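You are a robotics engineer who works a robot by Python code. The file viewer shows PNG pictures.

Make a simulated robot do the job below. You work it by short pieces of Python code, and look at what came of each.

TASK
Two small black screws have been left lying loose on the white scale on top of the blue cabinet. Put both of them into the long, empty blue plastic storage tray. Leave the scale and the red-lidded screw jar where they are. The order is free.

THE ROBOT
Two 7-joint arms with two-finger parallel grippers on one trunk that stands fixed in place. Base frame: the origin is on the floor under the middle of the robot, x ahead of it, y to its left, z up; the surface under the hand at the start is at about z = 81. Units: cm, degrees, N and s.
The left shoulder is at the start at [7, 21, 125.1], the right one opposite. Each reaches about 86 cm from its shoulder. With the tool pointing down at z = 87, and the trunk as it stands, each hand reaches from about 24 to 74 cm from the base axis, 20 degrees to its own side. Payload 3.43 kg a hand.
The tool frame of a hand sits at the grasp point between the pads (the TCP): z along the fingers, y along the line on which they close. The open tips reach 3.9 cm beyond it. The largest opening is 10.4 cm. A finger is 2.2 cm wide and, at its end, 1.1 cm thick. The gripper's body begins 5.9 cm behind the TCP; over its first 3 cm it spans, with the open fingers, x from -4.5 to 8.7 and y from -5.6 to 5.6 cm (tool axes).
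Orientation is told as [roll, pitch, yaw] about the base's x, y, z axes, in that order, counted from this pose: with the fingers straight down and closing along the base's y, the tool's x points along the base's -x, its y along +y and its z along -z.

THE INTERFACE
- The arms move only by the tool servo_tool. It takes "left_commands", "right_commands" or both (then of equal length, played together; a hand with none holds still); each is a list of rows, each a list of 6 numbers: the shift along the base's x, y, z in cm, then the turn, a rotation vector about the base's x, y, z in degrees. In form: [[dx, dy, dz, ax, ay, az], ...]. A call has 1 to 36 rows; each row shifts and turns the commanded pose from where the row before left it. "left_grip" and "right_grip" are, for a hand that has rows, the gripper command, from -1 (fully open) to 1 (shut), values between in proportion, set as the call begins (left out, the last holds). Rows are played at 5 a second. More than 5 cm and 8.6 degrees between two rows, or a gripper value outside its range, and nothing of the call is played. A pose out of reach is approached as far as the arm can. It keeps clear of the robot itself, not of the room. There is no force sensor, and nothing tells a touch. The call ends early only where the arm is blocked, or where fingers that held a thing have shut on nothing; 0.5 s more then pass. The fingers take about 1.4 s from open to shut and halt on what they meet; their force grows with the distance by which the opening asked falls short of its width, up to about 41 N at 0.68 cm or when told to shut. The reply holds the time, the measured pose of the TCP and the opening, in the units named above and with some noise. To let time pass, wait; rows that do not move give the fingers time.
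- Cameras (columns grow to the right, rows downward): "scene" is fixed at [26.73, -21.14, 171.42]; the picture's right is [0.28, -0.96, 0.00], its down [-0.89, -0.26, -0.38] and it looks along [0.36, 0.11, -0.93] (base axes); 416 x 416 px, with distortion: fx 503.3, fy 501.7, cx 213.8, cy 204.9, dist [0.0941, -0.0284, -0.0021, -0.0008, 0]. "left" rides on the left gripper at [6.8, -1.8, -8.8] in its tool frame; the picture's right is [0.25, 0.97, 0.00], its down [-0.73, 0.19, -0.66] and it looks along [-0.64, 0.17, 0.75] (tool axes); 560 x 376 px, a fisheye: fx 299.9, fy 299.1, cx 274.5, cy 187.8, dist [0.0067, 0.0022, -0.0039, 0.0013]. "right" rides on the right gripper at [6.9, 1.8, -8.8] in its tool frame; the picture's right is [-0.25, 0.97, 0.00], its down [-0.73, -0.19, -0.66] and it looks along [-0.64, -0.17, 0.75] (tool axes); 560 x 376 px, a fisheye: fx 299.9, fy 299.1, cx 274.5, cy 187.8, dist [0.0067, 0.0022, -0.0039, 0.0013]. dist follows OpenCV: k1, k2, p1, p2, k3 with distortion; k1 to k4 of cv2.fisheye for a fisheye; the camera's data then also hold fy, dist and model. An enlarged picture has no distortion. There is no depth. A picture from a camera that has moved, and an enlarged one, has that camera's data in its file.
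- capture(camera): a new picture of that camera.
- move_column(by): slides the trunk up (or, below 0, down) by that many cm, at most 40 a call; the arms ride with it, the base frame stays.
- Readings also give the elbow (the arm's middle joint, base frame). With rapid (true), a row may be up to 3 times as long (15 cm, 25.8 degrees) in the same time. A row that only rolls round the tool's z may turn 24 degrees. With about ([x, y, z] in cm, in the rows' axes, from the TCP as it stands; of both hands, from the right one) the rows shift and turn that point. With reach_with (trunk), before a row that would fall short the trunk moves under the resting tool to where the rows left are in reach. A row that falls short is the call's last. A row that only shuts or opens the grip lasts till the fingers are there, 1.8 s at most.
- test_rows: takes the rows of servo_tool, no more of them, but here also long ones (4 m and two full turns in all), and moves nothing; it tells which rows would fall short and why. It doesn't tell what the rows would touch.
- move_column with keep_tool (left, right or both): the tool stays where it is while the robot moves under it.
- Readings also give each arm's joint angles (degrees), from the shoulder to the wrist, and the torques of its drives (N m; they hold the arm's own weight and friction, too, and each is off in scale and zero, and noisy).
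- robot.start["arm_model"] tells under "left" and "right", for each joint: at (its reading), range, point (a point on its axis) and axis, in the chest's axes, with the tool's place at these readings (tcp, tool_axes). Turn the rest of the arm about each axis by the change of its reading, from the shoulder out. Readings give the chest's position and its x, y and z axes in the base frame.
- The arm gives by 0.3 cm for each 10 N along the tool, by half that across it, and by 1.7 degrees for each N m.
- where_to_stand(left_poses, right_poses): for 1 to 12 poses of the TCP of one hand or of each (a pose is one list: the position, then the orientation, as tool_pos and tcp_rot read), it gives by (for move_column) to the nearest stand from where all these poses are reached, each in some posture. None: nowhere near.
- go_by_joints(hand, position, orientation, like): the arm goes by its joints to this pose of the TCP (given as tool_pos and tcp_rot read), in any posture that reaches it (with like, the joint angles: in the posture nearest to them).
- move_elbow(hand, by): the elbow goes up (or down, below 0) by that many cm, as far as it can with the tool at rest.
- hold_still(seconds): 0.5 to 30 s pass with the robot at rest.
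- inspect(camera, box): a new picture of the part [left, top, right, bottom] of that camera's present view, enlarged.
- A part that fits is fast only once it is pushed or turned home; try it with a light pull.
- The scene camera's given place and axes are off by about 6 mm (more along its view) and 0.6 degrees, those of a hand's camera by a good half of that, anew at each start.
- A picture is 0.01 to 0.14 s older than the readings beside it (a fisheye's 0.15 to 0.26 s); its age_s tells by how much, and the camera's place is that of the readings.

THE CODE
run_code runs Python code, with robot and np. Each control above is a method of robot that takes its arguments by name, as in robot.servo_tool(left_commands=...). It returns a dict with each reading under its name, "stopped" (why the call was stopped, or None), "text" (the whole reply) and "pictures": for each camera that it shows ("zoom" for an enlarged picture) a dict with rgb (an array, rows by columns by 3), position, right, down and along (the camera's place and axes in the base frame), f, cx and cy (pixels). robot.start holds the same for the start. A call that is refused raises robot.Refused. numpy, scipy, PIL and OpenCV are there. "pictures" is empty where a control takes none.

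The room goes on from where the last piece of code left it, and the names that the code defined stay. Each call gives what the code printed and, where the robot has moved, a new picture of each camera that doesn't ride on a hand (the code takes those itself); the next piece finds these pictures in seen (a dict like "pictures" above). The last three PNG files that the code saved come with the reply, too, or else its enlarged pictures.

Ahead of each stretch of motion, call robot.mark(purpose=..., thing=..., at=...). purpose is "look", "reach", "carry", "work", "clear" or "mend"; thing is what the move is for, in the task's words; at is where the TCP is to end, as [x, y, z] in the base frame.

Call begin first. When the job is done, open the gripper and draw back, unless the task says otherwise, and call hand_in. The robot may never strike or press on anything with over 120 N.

Request:
begin()

```text
The code runs in /workdir/runs/start0.
clock: 0.0
left_tool_pos: [60.57, 12.04, 115.02]
left_tcp_rot: [0.0, 0.0, 0.0]
left_gripper_width: 10.41
left_joint angles: [119.4, 7.0, -119.4, 60.1, -83.8, 37.4, 137.5]
left_joint torques: [17.7, 2.0, 3.19, -2.29, 0.0, 0.0, -0.1]
left_elbow: [38.82, 22.64, 141.52]
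right_tool_pos: [51.94, -33.54, 116.05]
right_tcp_rot: [0.0, 0.2, 0.0]
right_gripper_width: 10.39
right_joint angles: [-38.4, 146.2, 33.1, 93.4, -65.4, 39.1, 136.9]
right_joint torques: [16.29, 6.27, 5.14, -4.1, -0.17, -0.02, 0.08]
right_elbow: [27.81, -39.47, 147.39]
trunk travel left (down, up): [-74.6, 19.4]
chest position: [0.65, -0.19, 124.97]
chest axes: [[1.0, 0.0004, -0.0045], [-0.0004, 1.0, 0.001], [0.0045, -0.001, 1.0]]
at 0 s; pictures: scene
```

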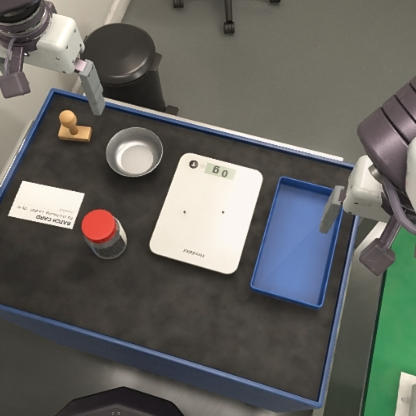

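```python
from PIL import Image
import cv2
print(robot.start.keys())
for k,v in robot.start.items():
    if k not in('pictures',): print(k, v)
def save(p,name,s=1):
    im=Image.fromarray(p['rgb'])
    if s!=1: im=im.resize((im.width*s,im.height*s),Image.LANCZOS)
    im.save(name)
def meta(p): return {k:v for k,v in p.items() if k!='rgb'}
r=robot.inspect(camera='scene',box=[150,150,270,280]); z1=r['pictures']['zoom']; print(meta(z1),z1['rgb'].shape); save(z1,'z1.png')
L0=robot.capture(camera='left')['pictures']['left']; R0=robot.capture(camera='right')['pictures']['right']
print(meta(L0)); save(L0,'L0.png',2); save(R0,'R0.png',2)
```

```text
dict_keys(['stopped', 'text', 'clock', 'left_tool_pos', 'left_tcp_rot', 'left_gripper_width', 'left_joint angles', 'left_joint torques', 'left_elbow', 'right_tool_pos', 'right_tcp_rot', 'right_gripper_width', 'right_joint angles', 'right_joint torques', 'right_elbow', 'trunk travel left (down, up)', 'chest position', 'chest axes', 'pictures', 'arm_model'])
stopped None
text clock: 0.0
left_tool_pos: [60.57, 12.04, 115.02]
left_tcp_rot: [0.0, 0.0, 0.0]
left_gripper_width: 10.41
left_joint angles: [119.4, 7.0, -119.4, 60.1, -83.8, 37.4, 137.5]
left_joint torques: [17.7, 2.0, 3.19, -2.29, 0.0, 0.0, -0.1]
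left_elbow: [38.82, 22.64, 141.52]
right_tool_pos: [51.94, -33.54, 116.05]
right_tcp_rot: [0.0, 0.2, 0.0]
right_gripper_width: 10.39
right_joint angles: [-38.4, 146.2, 33.1, 93.4, -65.4, 39.1, 136.9]
right_joint torques: [16.29, 6.27, 5.14, -4.1, -0.17, -0.02, 0.08]
right_elbow: [27.81, -39.47, 147.39]
trunk travel left (down, up): [-74.6, 19.4]
chest position: [0.65, -0.19, 124.97]
chest axes: [[1.0, 0.0004, -0.0045], [-0.0004, 1.0, 0.001], [0.0045, -0.001, 1.0]]
clock 0.0
left_tool_pos [60.57, 12.04, 115.02]
left_tcp_rot [0.0, 0.0, 0.0]
left_gripper_width 10.41
left_joint angles [119.4, 7.0, -119.4, 60.1, -83.8, 37.4, 137.5]
left_joint torques [17.7, 2.0, 3.19, -2.29, 0.0, 0.0, -0.1]
left_elbow [38.82, 22.64, 141.52]
right_tool_pos [51.94, -33.54, 116.05]
right_tcp_rot [0.0, 0.2, 0.0]
right_gripper_width 10.39
right_joint angles [-38.4, 146.2, 33.1, 93.4, -65.4, 39.1, 136.9]
right_joint torques [16.29, 6.27, 5.14, -4.1, -0.17, -0.02, 0.08]
right_elbow [27.81, -39.47, 147.39]
trunk travel left (down, up) [-74.6, 19.4]
chest position [0.65, -0.19, 124.97]
chest axes [[1.0, 0.0004, -0.0045], [-0.0004, 1.0, 0.001], [0.0045, -0.001, 1.0]]
arm_model {'left': {'at': [119.37, 7.04, -119.42, 60.12, -83.75, 37.35, 137.51], 'range': [[-66.0, 170.0], [-23.0, 147.0], [-147.0, 147.0], [2.0, 144.0], [-84.0, 84.0], [-115.0, 115.0], [-172.0, 172.0]], 'point': [[6.43, 14.01, 0.04], [6.43, 21.08, 0.03], [15.62, 22.39, 5.26], [38.09, 22.83, 16.32], [55.93, 9.09, 16.41], [59.37, 12.19, 10.41], [59.42, 12.19, 4.91]], 'axis': [[0.0, -1.0, 0.001], [-0.4944, 0.0009, 0.8692], [-0.8627, -0.123, -0.4906], [0.3783, 0.4868, -0.7873], [-0.5807, -0.5375, -0.6114], [-0.6754, 0.7374, -0.0068], [-0.009, 0.0011, 1.0]], 'slides': [False, False, False, False, False, False, False], 'tcp': [59.55, 12.17, -9.53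], 'tool_axes': [[-1.0, 0.0001, -0.009], [0.0001, 1.0, -0.0011], [0.009, -0.0011, -1.0]]}, 'right': {'at': [-38.44, 146.15, 33.13, 93.35, -65.44, 39.11, 136.94], 'range': [[-66.0, 170.0], [-23.0, 147.0], [-147.0, 147.0], [2.0, 144.0], [-84.0, 84.0], [-115.0, 115.0], [-172.0, 172.0]], 'point': [[6.43, -13.75, 0.07], [6.43, -20.82, 0.08], [11.9, -26.75, 7.04], [27.23, -39.21, 22.44], [47.12, -29.98, 17.3], [50.66, -33.25, 11.45], [50.7, -33.25, 5.95]], 'axis': [[0.0, -1.0, 0.001], [-0.7861, 0.0006, 0.6181], [0.5134, -0.5563, 0.6534], [-0.1412, 0.6963, 0.7037], [0.562, -0.5288, 0.636], [0.6825, 0.7308, 0.0046], [0.008, -0.0012, -1.0]], 'slides': [False, False, False, False, False, False, False], 'tcp': [50.82, -33.27, -8.5], 'tool_axes': [[-1.0, -0.0003, -0.008], [-0.0003, 1.0, -0.0012], [0.008, -0.0012, -1.0]]}}
{'position': array([ 26.73, -21.14, 171.42]), 'right': array([ 0.2848, -0.9586,  0.    ]), 'down': array([-0.8874, -0.2636, -0.3783]), 'along': array([ 0.3626,  0.1077, -0.9257]), 'f': 1608.2, 'cx': 219.9, 'cy': 175.4, 'age_s': 0.084} (416, 416, 3)
{'position': array([ 53.71,  10.03, 123.74]), 'right': array([-0.253 ,  0.9675,  0.0017]), 'down': array([0.7306, 0.1898, 0.656 ]), 'along': array([ 0.6343,  0.1672, -0.7548]), 'f': 299.9, 'cx': 274.5, 'cy': 187.8, 'fy': 299.1, 'dist': array([ 0.0067,  0.0022, -0.0039,  0.0013]), 'model': 'fisheye', 'age_s': 0.198}
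at 3 s; pictures: z1.png, L0.png, R0.png
```

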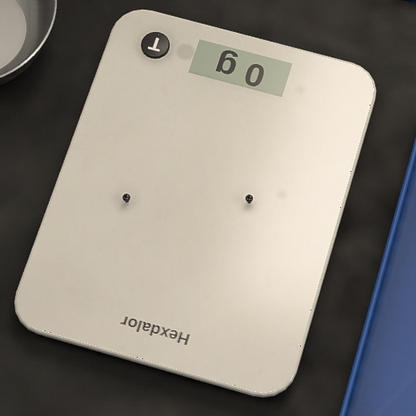

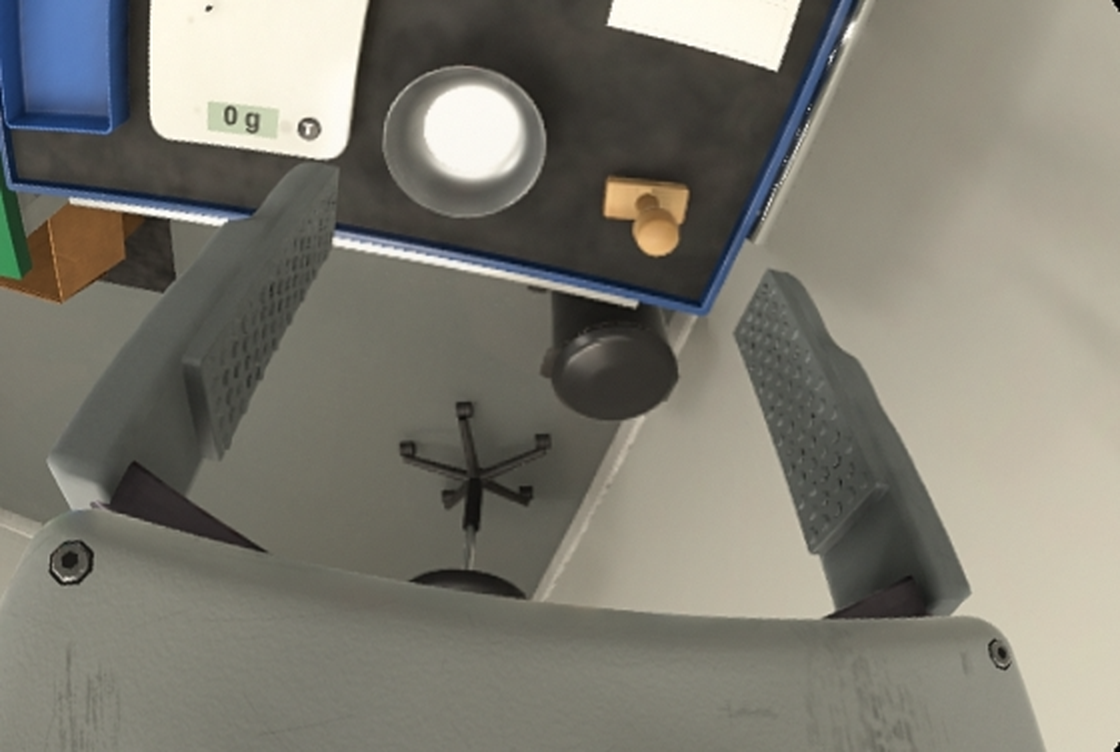

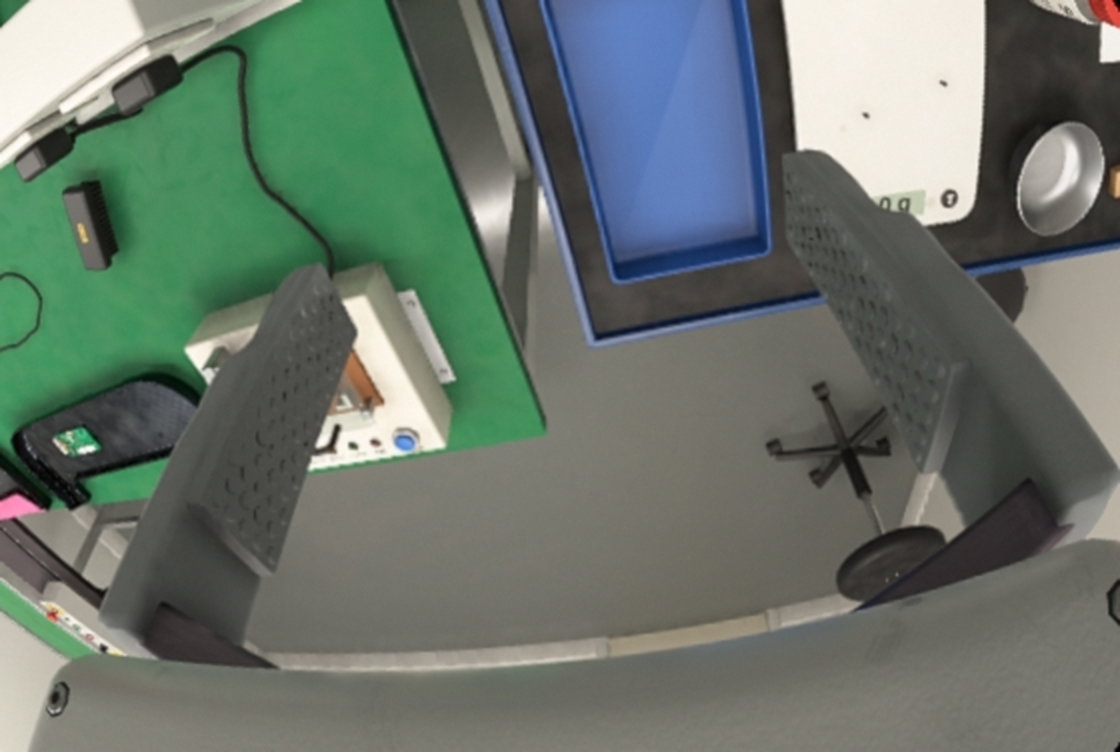

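```python
S0=robot.start['pictures']['scene']; print(meta(S0))
r=robot.inspect(camera='scene',box=[172,182,236,246]); z2=r['pictures']['zoom']; print(meta(z2),z2['rgb'].shape); save(z2,'z2.png',2)
r=robot.inspect(camera='right',box=[410,20,500,80]); z3=r['pictures']['zoom']; print(meta(z3),z3['rgb'].shape); save(z3,'z3.png',2)
r=robot.inspect(camera='left',box=[70,0,190,85]); z4=r['pictures']['zoom']; print(meta(z4),z4['rgb'].shape); save(z4,'z4.png',2)
```

```text
{'position': array([ 26.73, -21.14, 171.42]), 'right': array([ 0.2848, -0.9586,  0.    ]), 'down': array([-0.8874, -0.2636, -0.3783]), 'along': array([ 0.3626,  0.1077, -0.9257]), 'f': 503.3, 'cx': 213.8, 'cy': 204.9, 'fy': 501.7, 'dist': array([ 0.0941, -0.0284, -0.0021, -0.0008,  0.    ]), 'model': 'radial', 'age_s': 0.078}
{'position': array([ 26.73, -21.14, 171.42]), 'right': array([ 0.2848, -0.9586,  0.    ]), 'down': array([-0.8874, -0.2636, -0.3783]), 'along': array([ 0.3626,  0.1077, -0.9257]), 'f': 3263.1, 'cx': 271.3, 'cy': 148.9, 'age_s': 0.058} (416, 416, 3)
{'position': array([ 44.98, -31.79, 124.62]), 'right': array([0.2551, 0.967 , 0.0016]), 'down': array([ 0.7298, -0.1936,  0.6557]), 'along': array([ 0.6343, -0.1661, -0.7551]), 'f': 977.7, 'cx': -497.3, 'cy': 872.3, 'age_s': 0.205} (560, 560, 3)
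{'position': array([ 53.71,  10.03, 123.74]), 'right': array([-0.253 ,  0.9675,  0.0017]), 'down': array([0.7306, 0.1899, 0.656 ]), 'along': array([ 0.6343,  0.1673, -0.7548]), 'f': 838.4, 'cx': 812.6, 'cy': 808.1, 'age_s': 0.204} (560, 560, 3)
at 6 s; pictures: z2.png, z3.png, z4.png
```

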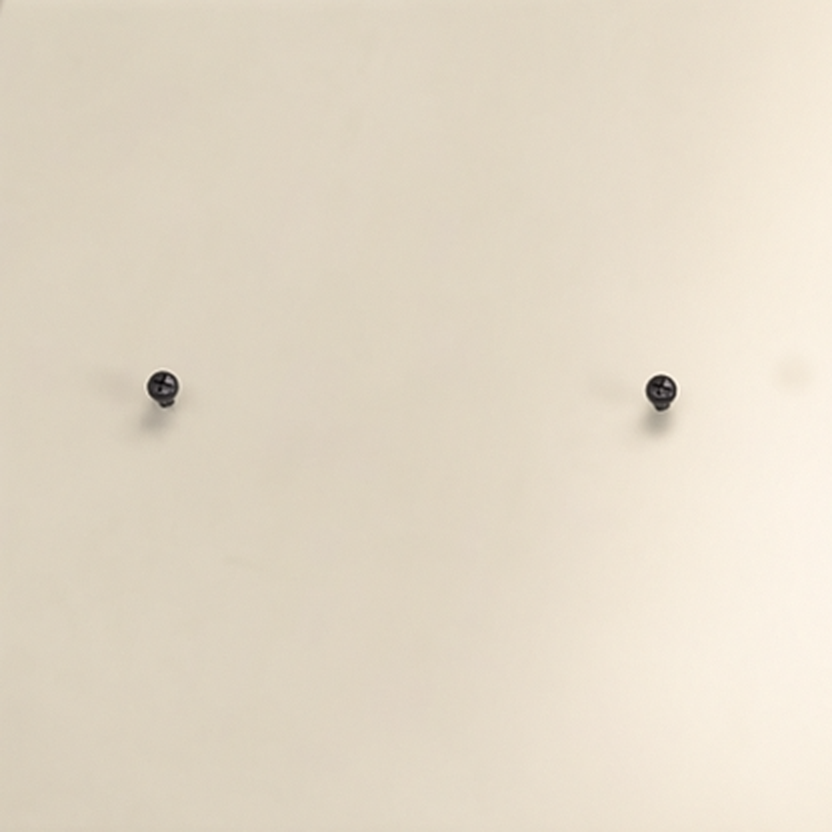

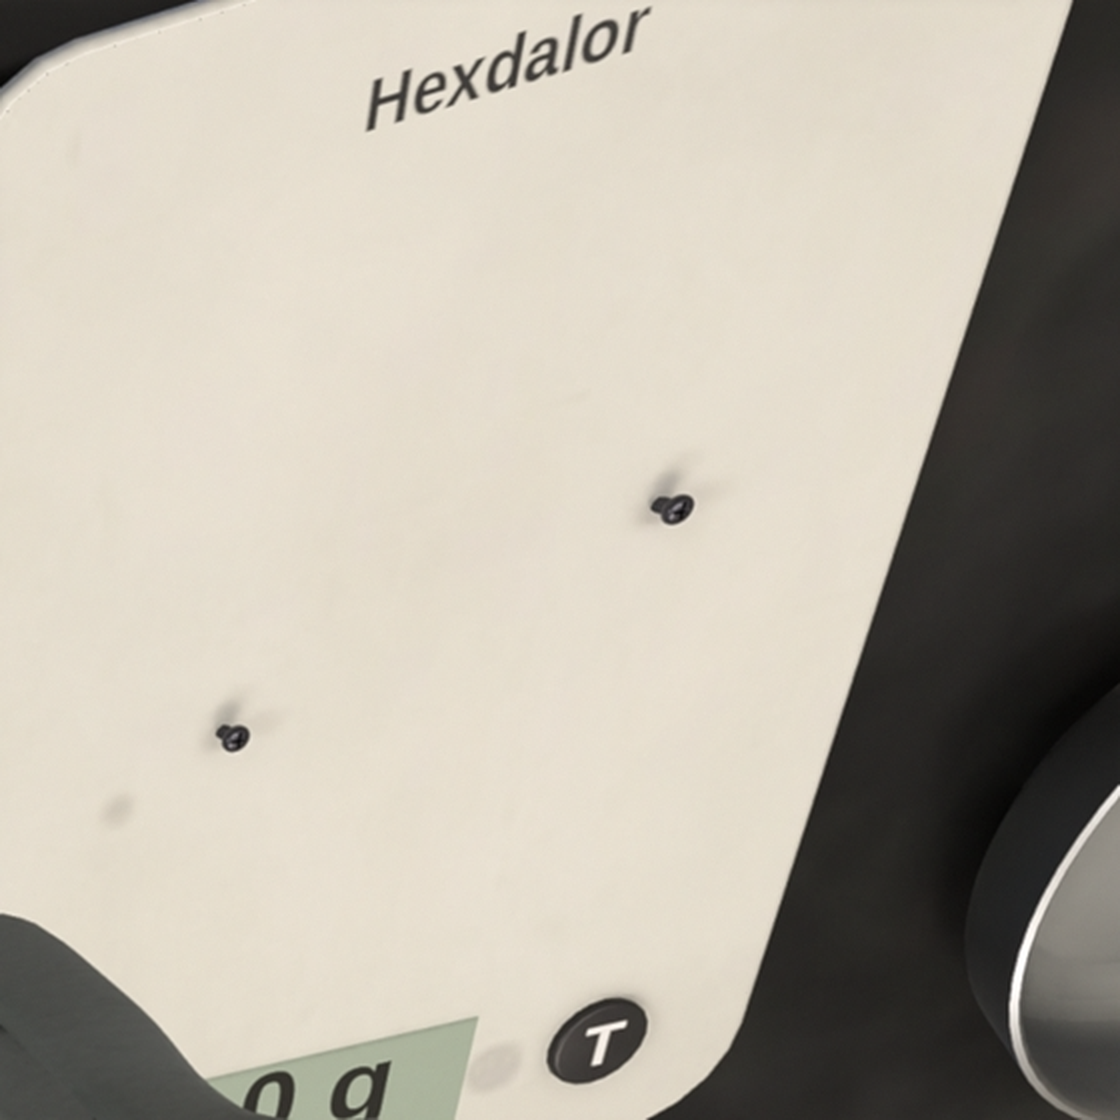

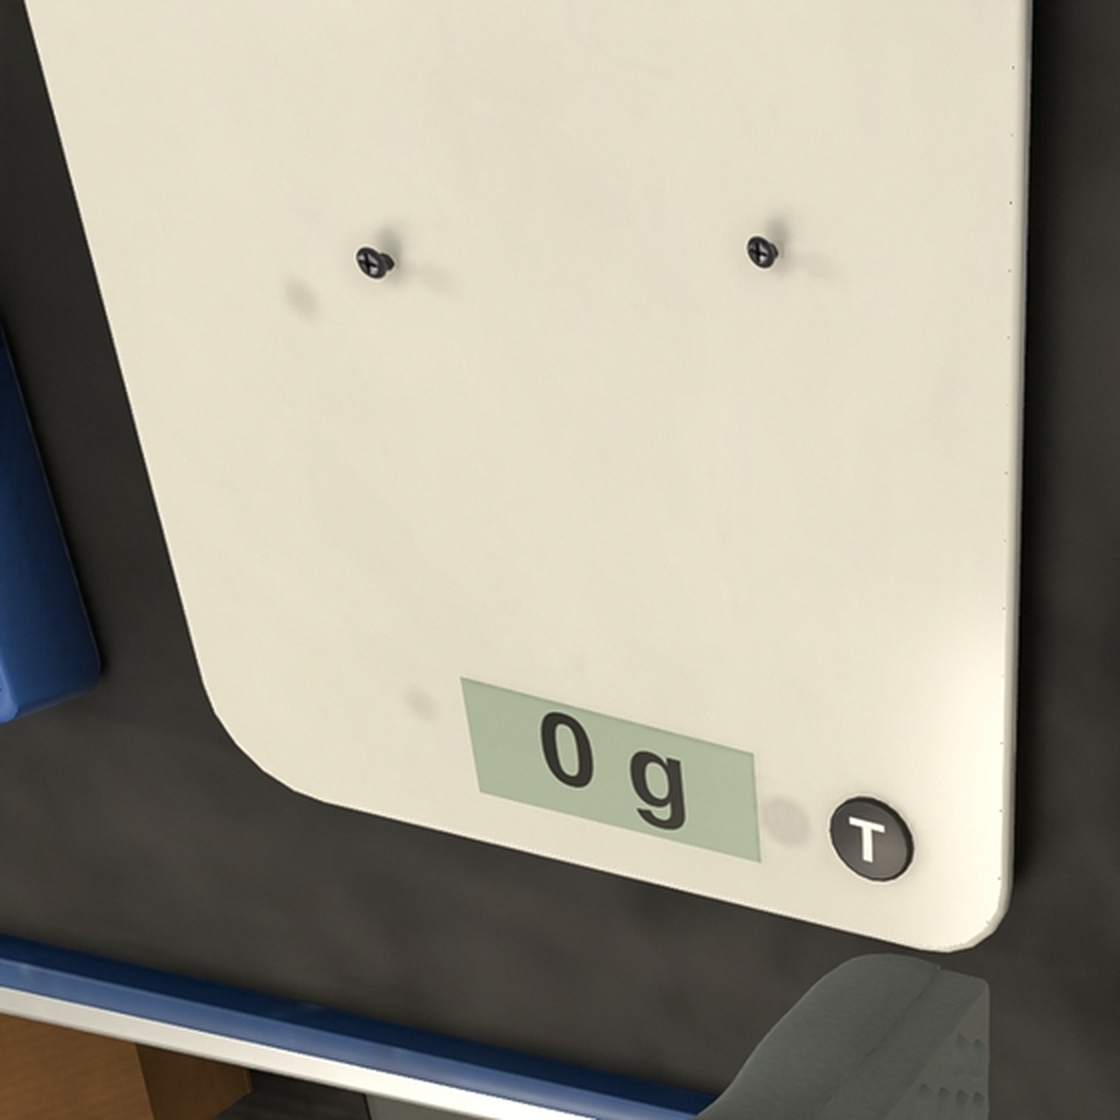

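```python
def ray(p,u,v,s=1):
    u=(u+0.5)/s-0.5; v=(v+0.5)/s-0.5
    if 'dist' in p:
        K=np.array([[p['f'],0,p['cx']],[0,p['fy'],p['cy']],[0,0,1]])
        pt=np.array([[[u,v]]],float)
        if p['model']=='fisheye': x,y=cv2.fisheye.undistortPoints(pt,K,p['dist'])[0,0]
        else: x,y=cv2.undistortPoints(pt,K,p['dist'])[0,0]
    else:
        x=(u-p['cx'])/p['f']; y=(v-p['cy'])/p['f']
    d=p['along']+x*p['right']+y*p['down']
    return np.array(p['position']),d/np.linalg.norm(d)
def tri(rays):
    A=np.zeros((3,3));b=np.zeros(3)
    for o,d in rays:
        M=np.eye(3)-np.outer(d,d);A+=M;b+=M@o
    X=np.linalg.solve(A,b)
    return X.round(2),[round(float(np.linalg.norm(np.cross(X-o,d))),2) for o,d in rays]
def onz(r,z):
    o,d=r; return (o+d*(z-o[2])/d[2]).round(2)
def proj(p,X,s=1):
    d=np.array(X)-p['position']; x=d@p['right']/(d@p['along']); y=d@p['down']/(d@p['along'])
    if p.get('model')=='fisheye':
        K=np.array([[p['f'],0,p['cx']],[0,p['fy'],p['cy']],[0,0,1]])
        u,v=cv2.fisheye.distortPoints(np.array([[[x,y]]]),K,p['dist'])[0,0]
    elif p.get('model')=='radial':
        K=np.array([[p['f'],0,p['cx']],[0,p['fy'],p['cy']],[0,0,1]])
        u,v=cv2.projectPoints(np.array([[x,y,1.]]),np.zeros(3),np.zeros(3),K,p['dist'])[0][0,0]
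    else: u=p['cx']+p['f']*x; v=p['cy']+p['f']*y
    return np.array([(u+.5)*s-.5,(v+.5)*s-.5])
A=[ray(z2,162,385,2),ray(z3,678,509,2),ray(z4,761,251,2)]
B=[ray(z2,661,389,2),ray(z3,236,738,2),ray(z4,372,262,2)]
T=[ray(z1,154,44),ray(z3,602,1043,2),ray(z4,869,839,2)]
D=[ray(z1,189,72),ray(z3,478,1017,2),ray(z4,753,754,2)]
St=[ray(z2,793,372,2),ray(z3,118,809,2),ray(z4,299,297,2)]
for n,x in zip('A B T D St'.split(),[A,B,T,D,St]):
    print(n,tri(x),tri(x[1:]),tri(x[:2]),tri(x[::2]))
for uv in [(281,177),(341,190),(322,308),(251,290)]:
    print(onz(ray(S0,*uv),84))
r=robot.inspect(camera='scene',box=[235,165,385,315]); z5=r['pictures']['zoom']; save(z5,'z5.png',2)
r=robot.inspect(camera='right',box=[250,0,410,160]); z6=r['pictures']['zoom']; save(z6,'z6.png',2)
```

```text
A (array([58.54, -5.26, 84.  ]), [0.89, 0.59, 0.5]) (array([58.69, -4.78, 84.31]), [0.21, 0.21]) (array([57.35, -6.57, 86.89]), [0.25, 0.25]) (array([59.1 , -5.75, 81.69]), [0.15, 0.15])
B (array([ 60.57, -12.22,  83.86]), [0.85, 0.59, 0.44]) (array([ 60.69, -11.73,  84.19]), [0.19, 0.19]) (array([ 59.08, -13.3 ,  87.29]), [0.21, 0.21]) (array([ 61.06, -12.87,  82.06]), [0.21, 0.21])
T (array([68.78, -3.8 , 83.74]), [0.93, 0.52, 0.52]) (array([68.95, -3.33, 84.  ]), [0.12, 0.12]) (array([67.06, -5.19, 86.62]), [0.19, 0.19]) (array([69.76, -4.19, 81.28]), [0.34, 0.34])
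D (array([67.69, -6.31, 83.44]), [0.96, 0.57, 0.52]) (array([67.85, -5.81, 83.73]), [0.13, 0.13]) (array([65.85, -7.72, 86.7 ]), [0.18, 0.18]) (array([68.62, -6.83, 81.02]), [0.32, 0.32])
St (array([ 61.59, -13.96,  83.26]), [0.81, 0.57, 0.43]) (array([ 61.7 , -13.49,  83.59]), [0.19, 0.19]) (array([ 59.99, -14.95,  86.83]), [0.19, 0.19]) (array([ 62.08, -14.62,  81.6 ]), [0.23, 0.23])
[ 70.19 -21.67  84.  ]
[ 70.73 -33.14  84.  ]
[ 47.84 -34.29  84.  ]
[ 47.34 -21.81  84.  ]
at 9 s; pictures: z5.png, z6.png
```

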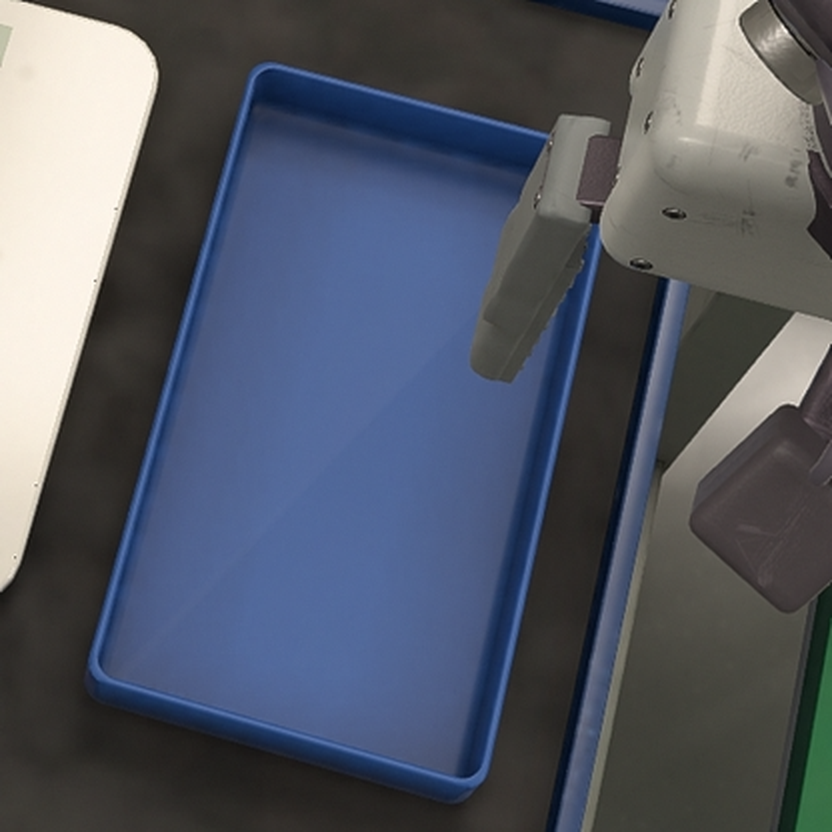

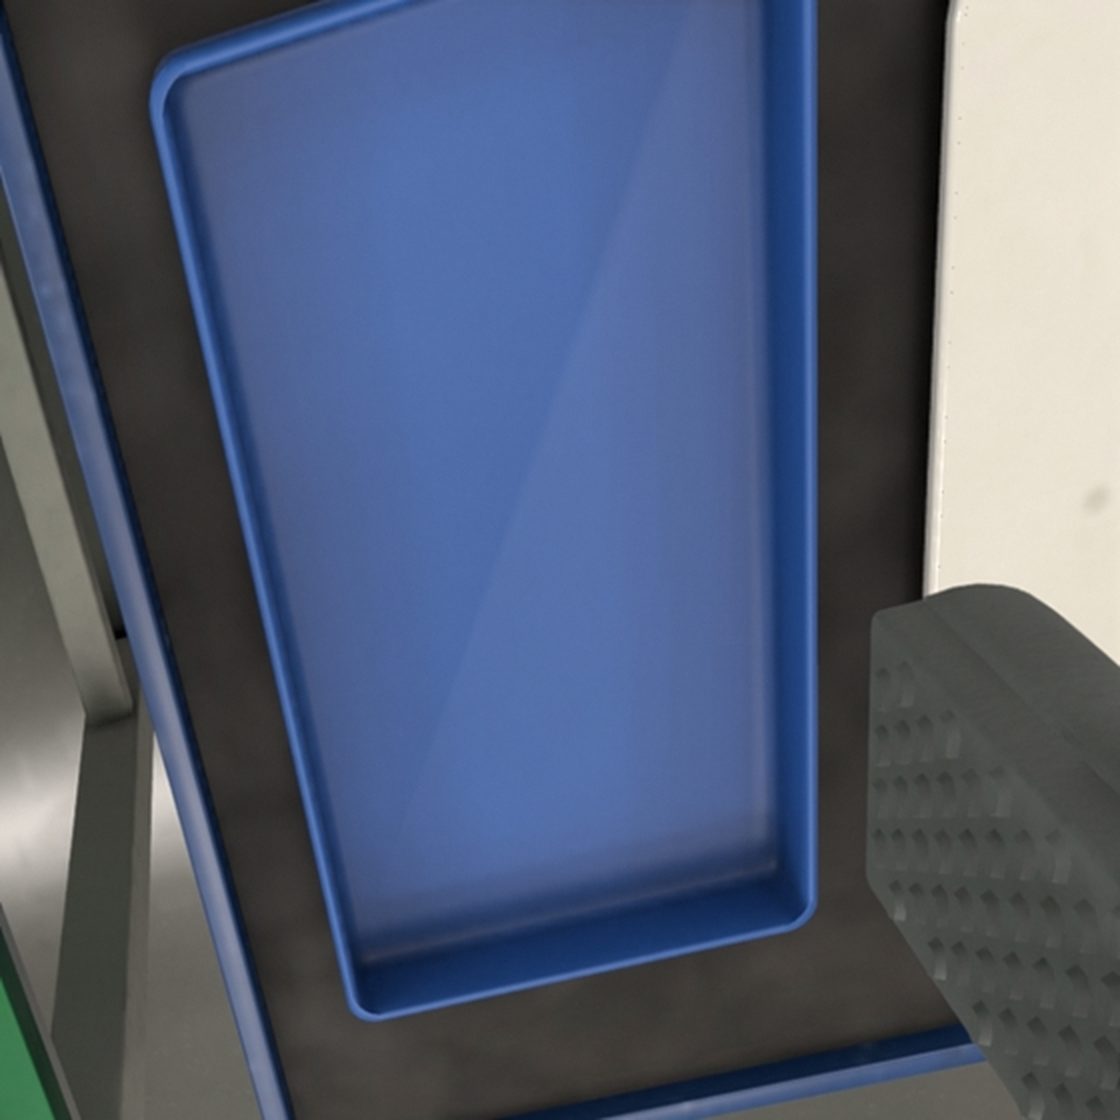

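```python
p0=np.array([51.94,-33.54,116.05])
W=[[60.7,-11.7,95],[60.7,-11.7,87.6],[60.7,-11.7,93],[60,-26.5,93],[60,-26.5,86],[60,-26.5,93],[58.7,-4.8,93],[58.7,-4.8,87.6],[58.7,-4.8,93],[56,-26.5,93],[56,-26.5,86]]
rows=[];q=p0
for w in W: rows.append(list(np.array(w)-q)+[0,0,0]); q=np.array(w)
print(robot.test_rows(right_commands=[[float(x) for x in r] for r in rows])['text'])
print('tray corners')
print(tri([ray(z5,257,67,2),ray(z6,810,922,2)]),tri([ray(z5,480,783,2),ray(z6,163,70,2)]))
for z in (84,84.5,85): print(onz(ray(z6,810,922,2),z),onz(ray(z6,163,70,2),z),onz(ray(z6,357,1015,2),z))
print(onz(ray(z6,775,868,2),81.3),onz(ray(z6,365,962,2),81.3))
print(tri([ray(z6,810,922,2),ray(L0,110,132,2)]),tri([ray(z6,357,1015,2),ray(L0,9,127,2)]))
f1=robot.inspect(camera='right',box=[370,55,470,155])['pictures']['zoom']; save(f1,'f1.png',2)
f2=robot.inspect(camera='right',box=[100,115,200,215])['pictures']['zoom']; save(f2,'f2.png',2)
print(meta(f1),meta(f2))
```

```text
right hand would fall short: row 1, 2, 3, 4, 5, 6, 7, 8, 9, 10, 11 (row 1: joint 1, 2, 5 at its end (1 is at the shoulder); short by 19.3 cm and 0.0 degrees; another posture of the arm reaches the last pose; with reach_with the robot looks for a place from which the rows are in reach)
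tray corners
(array([ 67.9 , -21.6 ,  88.79]), [0.11, 0.11]) (array([ 47.28, -33.09,  88.37]), [0.47, 0.47])
[ 71.1  -20.28  84.  ] [ 47.87 -32.82  84.  ] [ 70.83 -33.15  84.  ]
[ 70.77 -20.42  84.5 ] [ 47.83 -32.81  84.5 ] [ 70.52 -33.13  84.5 ]
[ 70.45 -20.56  85.  ] [ 47.8 -32.8  85. ] [ 70.2  -33.11  85.  ]
[ 70.75 -20.49  81.3 ] [ 70.76 -32.65  81.3 ]
(array([ 70.73, -20.48,  84.71]), [0.08, 0.08]) (array([ 71.03, -33.18,  84.05]), [0.19, 0.19])
{'position': array([ 44.98, -31.79, 124.62]), 'right': array([0.2551, 0.967 , 0.0016]), 'down': array([ 0.7298, -0.1936,  0.6557]), 'along': array([ 0.6342, -0.1661, -0.7551]), 'f': 1129.2, 'cx': -373.5, 'cy': 661.9, 'age_s': 0.21} {'position': array([ 44.98, -31.79, 124.62]), 'right': array([0.2551, 0.967 , 0.0016]), 'down': array([ 0.7298, -0.1936,  0.6557]), 'along': array([ 0.6342, -0.1661, -0.7551]), 'f': 1343.5, 'cx': 901.3, 'cy': 399.3, 'age_s': 0.215}
at 12 s; pictures: scene, f1.png, f2.png
```

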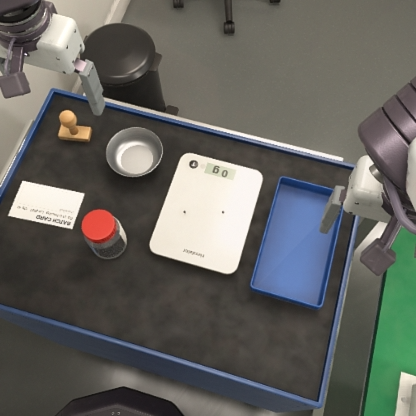

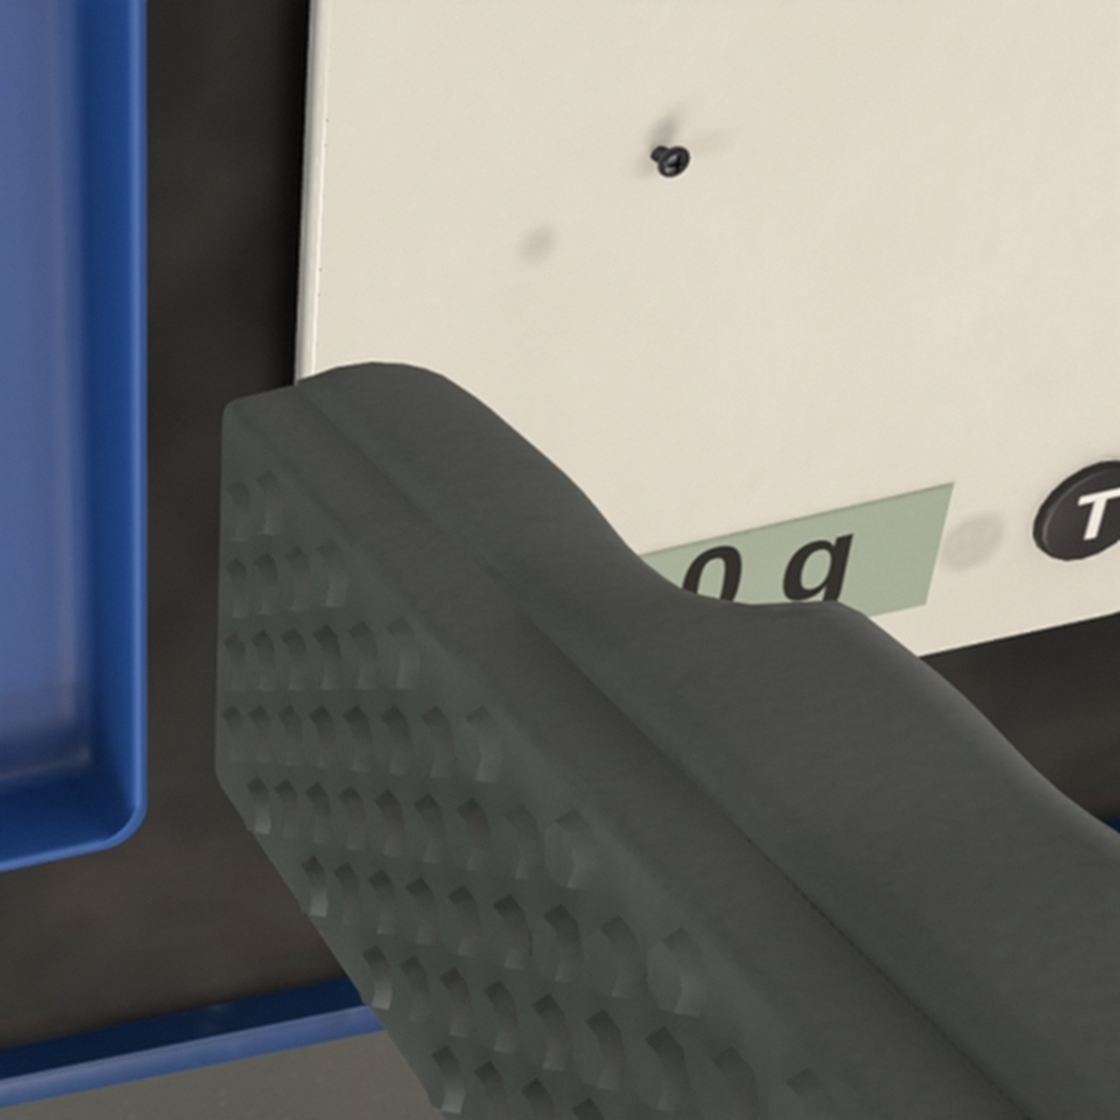

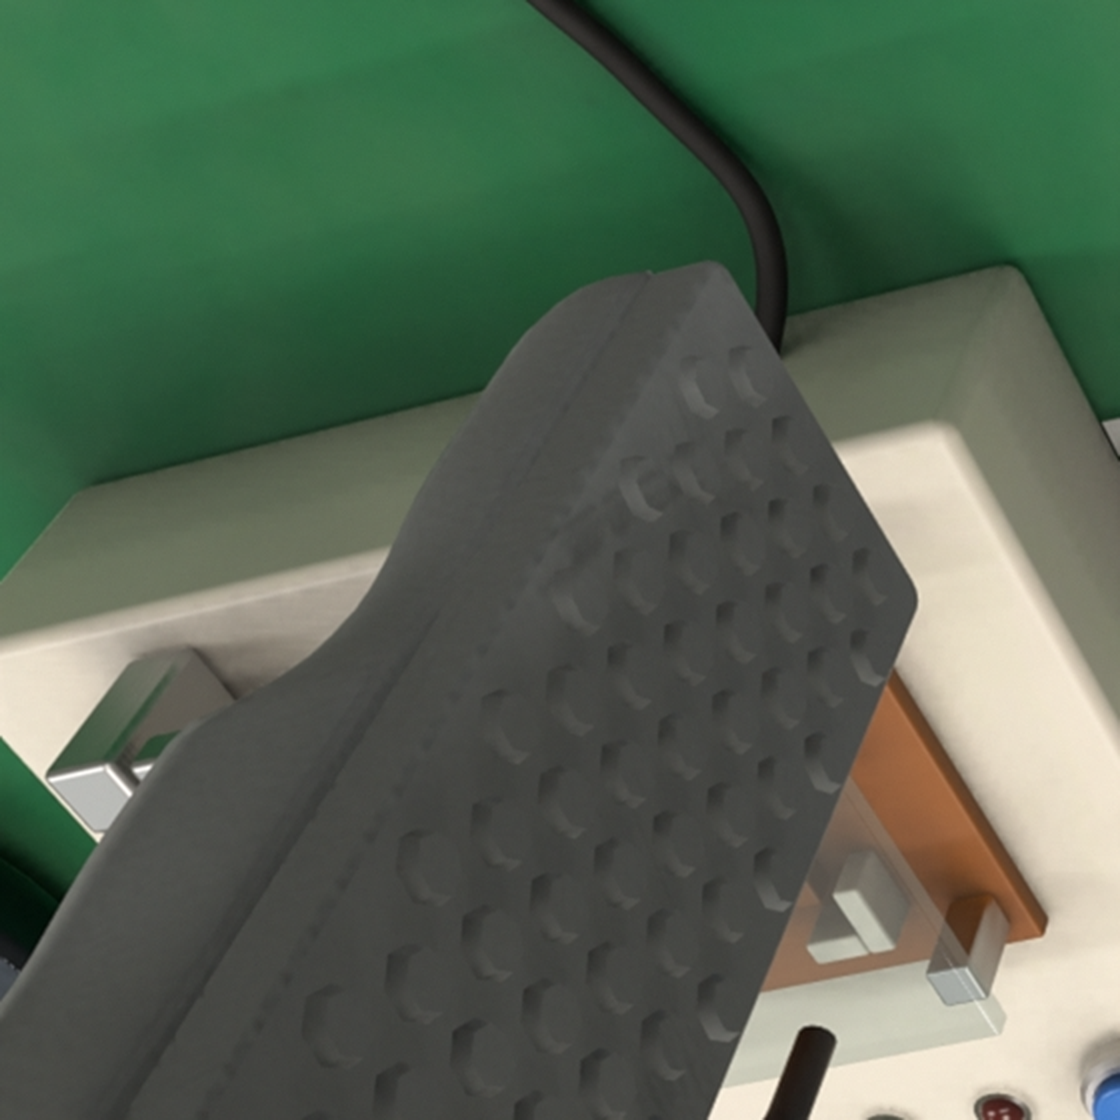

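```python
from scipy.spatial.transform import Rotation as Rot
from scipy.optimize import least_squares
def mkrows(p,W,yaw):
    rows=[];q=np.array(p)
    for i,w in enumerate(W):
        rows.append([float(x) for x in np.array(w)-q]+[0,0,float(yaw) if i==0 else 0]); q=np.array(w)
    return rows
pl=np.array([60.57,12.04,115.02])
for yaw in (-90,-60,-30,0,30,60,90):
    print('R',yaw,robot.test_rows(right_commands=mkrows(p0,W,yaw))['text'][:230])
    print('L',yaw,robot.test_rows(left_commands=mkrows(pl,W,yaw))['text'][:230])
print(robot.where_to_stand(right_poses=[w+[0,0,0] for w in W])['text'])
print(robot.where_to_stand(left_poses=[w+[0,0,0] for w in W])['text'])
AM=robot.start['arm_model']
CP=np.array(robot.start['chest position']); CA=np.array(robot.start['chest axes']).T
def fk(h,q,dz=0):
    m=AM[h]; R=np.eye(3); t=np.zeros(3); pts=[]
    for i in range(7):
        p=np.array(m['point'][i]); a=np.array(m['axis'][i]); a/=np.linalg.norm(a)
        pts.append(CA@(R@p+t)+CP+[0,0,dz])
        Ri=Rot.from_rotvec(a*np.radians(q[i]-m['at'][i])).as_matrix()
        t=t+R@(p-Ri@p); R=R@Ri
    return CA@(R@np.array(m['tcp'])+t)+CP+[0,0,dz], CA@R@np.array(m['tool_axes']).T, pts
print(fk('right',AM['right']['at'])[:2])
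```

```text
R -90 right hand would fall short: row 1, 2, 3, 4, 5, 6, 7, 8, 9, 10, 11 (row 1: joint 1, 2, 5, 7 at its end (1 is at the shoulder); short by 20.1 cm and 57.0 degrees; another posture of the arm reaches the last pose; with reach_with th
L -90 left hand would fall short: row 1, 2, 3, 4, 5, 6, 7, 10, 11 (row 1: joint 2, 3 at its end (1 is at the shoulder); short by 4.7 cm and 13.0 degrees; no clear posture reaches the last pose from here; with reach_with the robot looks 
R -60 right hand would fall short: row 1, 2, 3, 4, 5, 6, 7, 8, 9, 10, 11 (row 1: joint 1, 2, 5 at its end (1 is at the shoulder); short by 19.3 cm and 36.0 degrees; another posture of the arm reaches the last pose; with reach_with the r
L -60 left hand would fall short: row 1, 2, 3, 4, 5, 6, 7, 10, 11 (row 1: joint 2, 3 at its end (1 is at the shoulder); short by 5.1 cm and 10.0 degrees; no clear posture reaches the last pose from here; with reach_with the robot looks 
R -30 right hand would fall short: row 1, 2, 3, 4, 5, 6, 7, 8, 9, 10, 11 (row 1: joint 1, 2, 5 at its end (1 is at the shoulder); short by 19.3 cm and 18.0 degrees; another posture of the arm reaches the last pose; with reach_with the r
L -30 left hand would fall short: row 1, 2, 3, 4, 5, 6, 7, 10, 11 (row 1: joint 2, 3 at its end (1 is at the shoulder); short by 5.1 cm and 5.0 degrees; no clear posture reaches the last pose from here; with reach_with the robot looks f
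R 0 right hand would fall short: row 1, 2, 3, 4, 5, 6, 7, 8, 9, 10, 11 (row 1: joint 1, 2, 5 at its end (1 is at the shoulder); short by 19.3 cm and 0.0 degrees; another posture of the arm reaches the last pose; with reach_with the ro
L 0 left hand would fall short: row 1, 2, 3, 4, 5, 6, 7, 10, 11 (row 1: joint 2, 3, 7 at its end (1 is at the shoulder); short by 5.1 cm and 0.0 degrees; no clear posture reaches the last pose from here; with reach_with the robot look
R 30 right hand would fall short: row 1, 2, 3, 4, 5, 6, 7, 8, 9, 10, 11 (row 1: joint 1, 2, 5 at its end (1 is at the shoulder); short by 19.3 cm and 18.0 degrees; another posture of the arm reaches the last pose; with reach_with the r
L 30 left hand would fall short: row 1, 2, 3, 4, 5, 6, 7, 10, 11 (row 1: joint 2, 7 at its end (1 is at the shoulder); short by 6.7 cm and 6.0 degrees; no clear posture reaches the last pose from here; with reach_with the robot looks f
R 60 right hand would fall short: row 1, 2, 3, 4, 5, 6, 7, 8, 9, 10, 11 (row 1: joint 1, 2, 5 at its end (1 is at the shoulder); short by 19.3 cm and 36.0 degrees; another posture of the arm reaches the last pose; with reach_with the r
L 60 left hand would fall short: row 1, 2, 3, 4, 5, 6, 7, 8, 9, 10, 11 (row 1: joint 5, 7 at its end (1 is at the shoulder); short by 13.5 cm and 26.0 degrees; no clear posture reaches the last pose from here; with reach_with the robot
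R 90 right hand would fall short: row 1, 2, 3, 4, 5, 6, 7, 8, 9, 10, 11 (row 1: joint 1, 2, 5 at its end (1 is at the shoulder); short by 19.2 cm and 54.0 degrees; another posture of the arm reaches the last pose; with reach_with the r
L 90 left hand would fall short: row 1, 2, 3, 4, 5, 6, 7, 8, 9, 10, 11 (row 1: joint 5, 7 at its end (1 is at the shoulder); short by 20.4 cm and 59.0 degrees; no clear posture reaches the last pose from here; with reach_with the robot
by: -10.0
by: None
(array([ 51.445058, -33.431172, 116.20804 ]), array([[-1.00003588e+00, -7.05400000e-04,  3.50048000e-03],
       [-6.92000000e-04,  1.00000108e+00, -1.96800000e-04],
       [-3.50030000e-03, -1.98650000e-04, -1.00003720e+00]]))
at 16 s; pictures: scene
```

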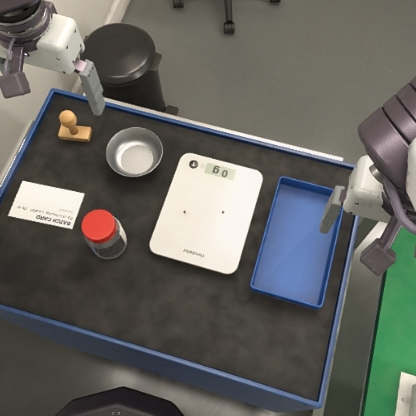

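```python
R0m=np.diag([-1.,1,-1])
def ik(h,pos,Rt,q0,dz=0,marg=0,w=0.0,fix=None):
    rg=np.array(AM[h]['range'],float); lo=rg[:,0]+marg; hi=rg[:,1]-marg
    q0=np.clip(q0,lo+1e-3,hi-1e-3)
    def f(q):
        p,R,_=fk(h,q,dz)
        return np.r_[p-pos,Rot.from_matrix(R@Rt.T).as_rotvec()*30,w*(q-q0)]
    s=least_squares(f,q0,bounds=(lo,hi),max_nfev=60)
    return s.x,np.linalg.norm(s.fun[:6])
rng=np.random.default_rng(0)
rg=np.array(AM['right']['range'],float)
import time
for dz in (0,-10,-20):
  for pos in ([58.7,-4.8,87.6],[59,-26.5,86]):
    sols=[]
    for k in range(14):
        q0=rng.uniform(rg[:,0],rg[:,1]) if k else np.array(AM['right']['at'])
        q,e=ik('right',np.array(pos),R0m,q0,dz)
        if k==0: print(dz,pos,'from cur',q.round(0),round(e,2))
        if e<0.05: sols.append((min((q-rg[:,0]).min(),(rg[:,1]-q).min()),q))
    sols.sort(key=lambda x:-x[0])
    for m,q in sols[:5]: print('    ',round(m),q.round(0),fk('right',q,dz)[2][3].round(0))
```

```text
0 [58.7, -4.8, 87.6] from cur [-66. 147.  45. 110. -37.   5. 164.] 18.7
     15 [  88.    2. -114.   57.  -69.   11.  148.] [ 43. -19. 122.]
     0 [ 78.   2. -87.  48. -84. -10. 135.] [ 42. -19. 118.]
0 [59, -26.5, 86] from cur [-66. 147.  26.  96. -31.  12. 151.] 9.28
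     17 [  93.   25. -130.   68.  -54.   16.  137.] [ 40. -34. 125.]
     10 [  93.  -13.  130.   68.   54.   17. -150.] [ 42. -15. 125.]
     10 [  92.  -13.  128.   68.   55.   16. -148.] [ 42. -15. 125.]
     7 [ 79.  29. -95.  59. -77.  -3. 120.] [ 39. -35. 119.]
     4 [  36.    5.   -1.   75.   13. -111.  -15.] [ 30. -24.  98.]
-10 [58.7, -4.8, 87.6] from cur [-66. 147.  58. 107. -50.  10. 165.] 14.68
     2 [  95.    4. -102.   61.  -82.   10.  147.] [ 43. -21. 117.]
     1 [  95.    4. -101.   61.  -83.   10.  147.] [ 43. -21. 117.]
     1 [  94.    4. -101.   61.  -83.    9.  147.] [ 43. -21. 117.]
     1 [  94.    4. -100.   61.  -83.    9.  146.] [ 43. -21. 117.]
-10 [59, -26.5, 86] from cur [-66. 147.  41.  90. -50.  19. 146.] 4.09
     8 [ 109.   25. -139.   78.  -53.   25.  144.] [ 39. -34. 124.]
     2 [  93.   31. -101.   69.  -82.    6.  128.] [ 39. -37. 116.]
     2 [  93.   31. -101.   69.  -82.    6.  128.] [ 39. -37. 116.]
     1 [  93.   31. -100.   68.  -83.    5.  127.] [ 39. -37. 116.]
     1 [ 92.  31. -99.  68. -83.   5. 127.] [ 39. -37. 116.]
-20 [58.7, -4.8, 87.6] from cur [-66. 147.  72. 104. -65.  15. 164.] 12.79
     1 [ 109.    3. -109.   63.  -83.   25.  149.] [ 41. -20. 116.]
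-20 [59, -26.5, 86] from cur [-66. 147.  61.  81. -75.  22. 136.] 1.87
     9 [ 121.  -12.  138.   80.   54.   36. -157.] [ 39. -16. 121.]
     1 [ 109.   29. -113.   72.  -83.   20.  130.] [ 38. -36. 115.]
     1 [ 109.   29. -112.   72.  -83.   20.  130.] [ 38. -36. 114.]
at 16 s; pictures: none, as the robot has not moved
```

```python
def best(h,pos,Rt,q0,dz=0):
    out=None
    for marg in (0,4,8,12,15,18,21,24):
        q,e=ik(h,np.array(pos,float),Rt,np.array(q0,float),dz,marg)
        if e<0.03: out=(marg,q); q0=q
        else: break
    return out if out else (-e,q)
qs=[88,2,-114,57,-69,11,148]
for dz in (5,0,-5,-10):
    for pos in ([60.7,-11.7,100],[60.7,-11.7,95],[60.7,-11.7,87.6],[58.7,-4.8,92],[58.7,-4.8,87.6],[59,-26.5,92],[59,-26.5,86]):
        m,q=best('right',pos,R0m,qs,dz); print(dz,pos,round(m,1),q.round(0))
qc=np.array(AM['right']['at'])
m,qg=best('right',[60.7,-13,98],R0m,qs)
print(qg.round(1))
for t in np.linspace(0,1,11):
    p,R,pts=fk('right',qc+(qg-qc)*t); print(round(t,1),p.round(1),R[:,2].round(2),pts[3].round(0))
print('left')
for dz in (0,-10):
  for yaw in (-40,):
    for pos in ([58.7,-4.8,87.6],[60.7,-11.7,87.6],[51,-24,86],[51,-24,91]):
        m,q=best('left',pos,Rot.from_euler('z',yaw,degrees=True).as_matrix()@R0m,AM['left']['at'],dz); print(dz,pos,round(m,1),q.round(0))
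```

```text
5 [60.7, -11.7, 100] 21 [ 101.    9. -125.   66.  -63.   23.  150.]
5 [60.7, -11.7, 95] 21 [  94.    8. -123.   61.  -63.   18.  146.]
5 [60.7, -11.7, 87.6] 24 [  84.    5. -123.   50.  -60.   16.  141.]
5 [58.7, -4.8, 92] 18 [  88.    1. -117.   57.  -66.   13.  149.]
5 [58.7, -4.8, 87.6] 21 [  83.   -1. -119.   51.  -63.   13.  147.]
5 [59, -26.5, 92] 21 [  90.   27. -119.   67.  -63.   11.  132.]
5 [59, -26.5, 86] 24 [  82.   25. -117.   58.  -60.    9.  127.]
0 [60.7, -11.7, 100] 18 [ 107.    9. -124.   68.  -66.   27.  150.]
0 [60.7, -11.7, 95] 21 [ 101.    9. -125.   66.  -63.   23.  150.]
0 [60.7, -11.7, 87.6] 21 [  90.    8. -121.   58.  -63.   16.  144.]
0 [58.7, -4.8, 92] 18 [  95.    2. -119.   64.  -66.   17.  154.]
0 [58.7, -4.8, 87.6] 18 [  89.    1. -117.   58.  -66.   13.  150.]
0 [59, -26.5, 92] 21 [  99.   28. -124.   72.  -63.   16.  136.]
0 [59, -26.5, 86] 24 [  90.   26. -123.   66.  -60.   13.  133.]
-5 [60.7, -11.7, 100] 18 [ 113.    8. -127.   69.  -66.   33.  150.]
-5 [60.7, -11.7, 95] 18 [ 107.    9. -124.   68.  -66.   27.  150.]
-5 [60.7, -11.7, 87.6] 21 [  98.    9. -124.   64.  -63.   21.  148.]
-5 [58.7, -4.8, 92] 15 [ 101.    3. -118.   67.  -69.   21.  155.]
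-5 [58.7, -4.8, 87.6] 15 [  95.    3. -116.   63.  -69.   16.  152.]
-5 [59, -26.5, 92] 18 [ 105.   28. -125.   75.  -66.   20.  137.]
-5 [59, -26.5, 86] 21 [  97.   28. -123.   71.  -63.   15.  135.]
-10 [60.7, -11.7, 100] 15 [ 118.    7. -128.   67.  -69.   39.  148.]
-10 [60.7, -11.7, 95] 18 [ 113.    8. -127.   69.  -66.   33.  150.]
-10 [60.7, -11.7, 87.6] 18 [ 103.    9. -123.   67.  -66.   24.  149.]
-10 [58.7, -4.8, 92] 15 [ 108.    3. -120.   69.  -69.   27.  156.]
-10 [58.7, -4.8, 87.6] 15 [ 102.    3. -118.   67.  -69.   21.  155.]
-10 [59, -26.5, 92] 15 [ 111.   28. -126.   76.  -69.   24.  137.]
-10 [59, -26.5, 86] 18 [ 103.   28. -124.   74.  -66.   18.  137.]
[ 104.    10.9 -123.5   67.9  -66.    24.1  148. ]
0.0 [ 51.4 -33.4 116.2] [ 0. -0. -1.] [ 28. -39. 147.]
0.1 [ 47.5 -46.7 118.2] [ 0.13  0.05 -0.99] [ 20. -47. 146.]
0.2 [ 41.9 -55.2 114.5] [ 0.21  0.15 -0.97] [ 13. -52. 142.]
0.3 [ 38.1 -57.6 106.5] [ 0.26  0.3  -0.92] [  9. -55. 134.]
0.4 [ 37.9 -53.9  97.5] [ 0.26  0.47 -0.84] [ 10. -57. 126.]
0.5 [ 40.8 -45.6  90.4] [ 0.2   0.62 -0.76] [ 14. -55. 118.]
0.6 [ 44.9 -35.1  86.8] [ 0.07  0.71 -0.7 ] [ 21. -52. 114.]
0.7 [ 48.7 -25.   86.4] [-0.09  0.69 -0.72] [ 29. -47. 114.]
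0.8 [ 51.9 -17.5  88.1] [-0.19  0.56 -0.81] [ 36. -40. 117.]
0.9 [ 55.6 -13.6  91.6] [-0.17  0.31 -0.93] [ 41. -33. 124.]
1.0 [ 60.7 -13.   98. ] [ 0. -0. -1.] [ 42. -25. 132.]
left
0 [58.7, -4.8, 87.6] 4 [  85.  -18. -120.   32.  -70.   21.  105.]
0 [60.7, -11.7, 87.6] -3.3 [  91.  -23. -141.   40.  -47.   36.  128.]
0 [51, -24, 86] -6.7 [ 74. -23. -88.  43. -76. -16. 112.]
0 [51, -24, 91] -6.4 [ 83. -23. -95.  49. -76.  -4. 121.]
-10 [58.7, -4.8, 87.6] 8 [  98.  -14. -115.   44.  -76.   24.  110.]
-10 [60.7, -11.7, 87.6] -2.4 [ 104.  -23. -140.   46.  -48.   45.  132.]
-10 [51, -24, 86] -6.1 [ 91. -23. -98.  53. -76.   5. 127.]
-10 [51, -24, 91] -6.0 [ 100.  -23. -101.   56.  -75.   15.  131.]
at 16 s; pictures: none, as the robot has not moved
```

```python
a=robot.inspect(camera='scene',box=[286,286,416,416])['pictures']['zoom']; save(a,'a.png',2)
b=robot.inspect(camera='right',box=[0,0,260,200])['pictures']['zoom']; save(b,'b.png',2)
for z in (75,85,95): print(z,onz(ray(S0,402,373),z),onz(ray(R0,300,0,2),z),onz(ray(R0,0,165,2),z),onz(ray(R0,60,5,2),z), onz(ray(S0,98,225),z))
```

```text
75 [ 42.79 -51.52  75.  ] [ 42.43 -51.91  75.  ] [ 40.27 -94.47  75.  ] [ 30.39 -75.18  75.  ] [53.58 11.3  75.  ]
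85 [ 41.13 -48.37  85.  ] [ 42.94 -47.85  85.  ] [ 41.22 -81.84  85.  ] [ 33.33 -66.44  85.  ] [50.79  7.94 85.  ]
95 [ 39.46 -45.22  95.  ] [ 43.45 -43.8   95.  ] [ 42.17 -69.21  95.  ] [ 36.27 -57.69  95.  ] [48.01  4.57 95.  ]
at 19 s; pictures: a.png, b.png
```

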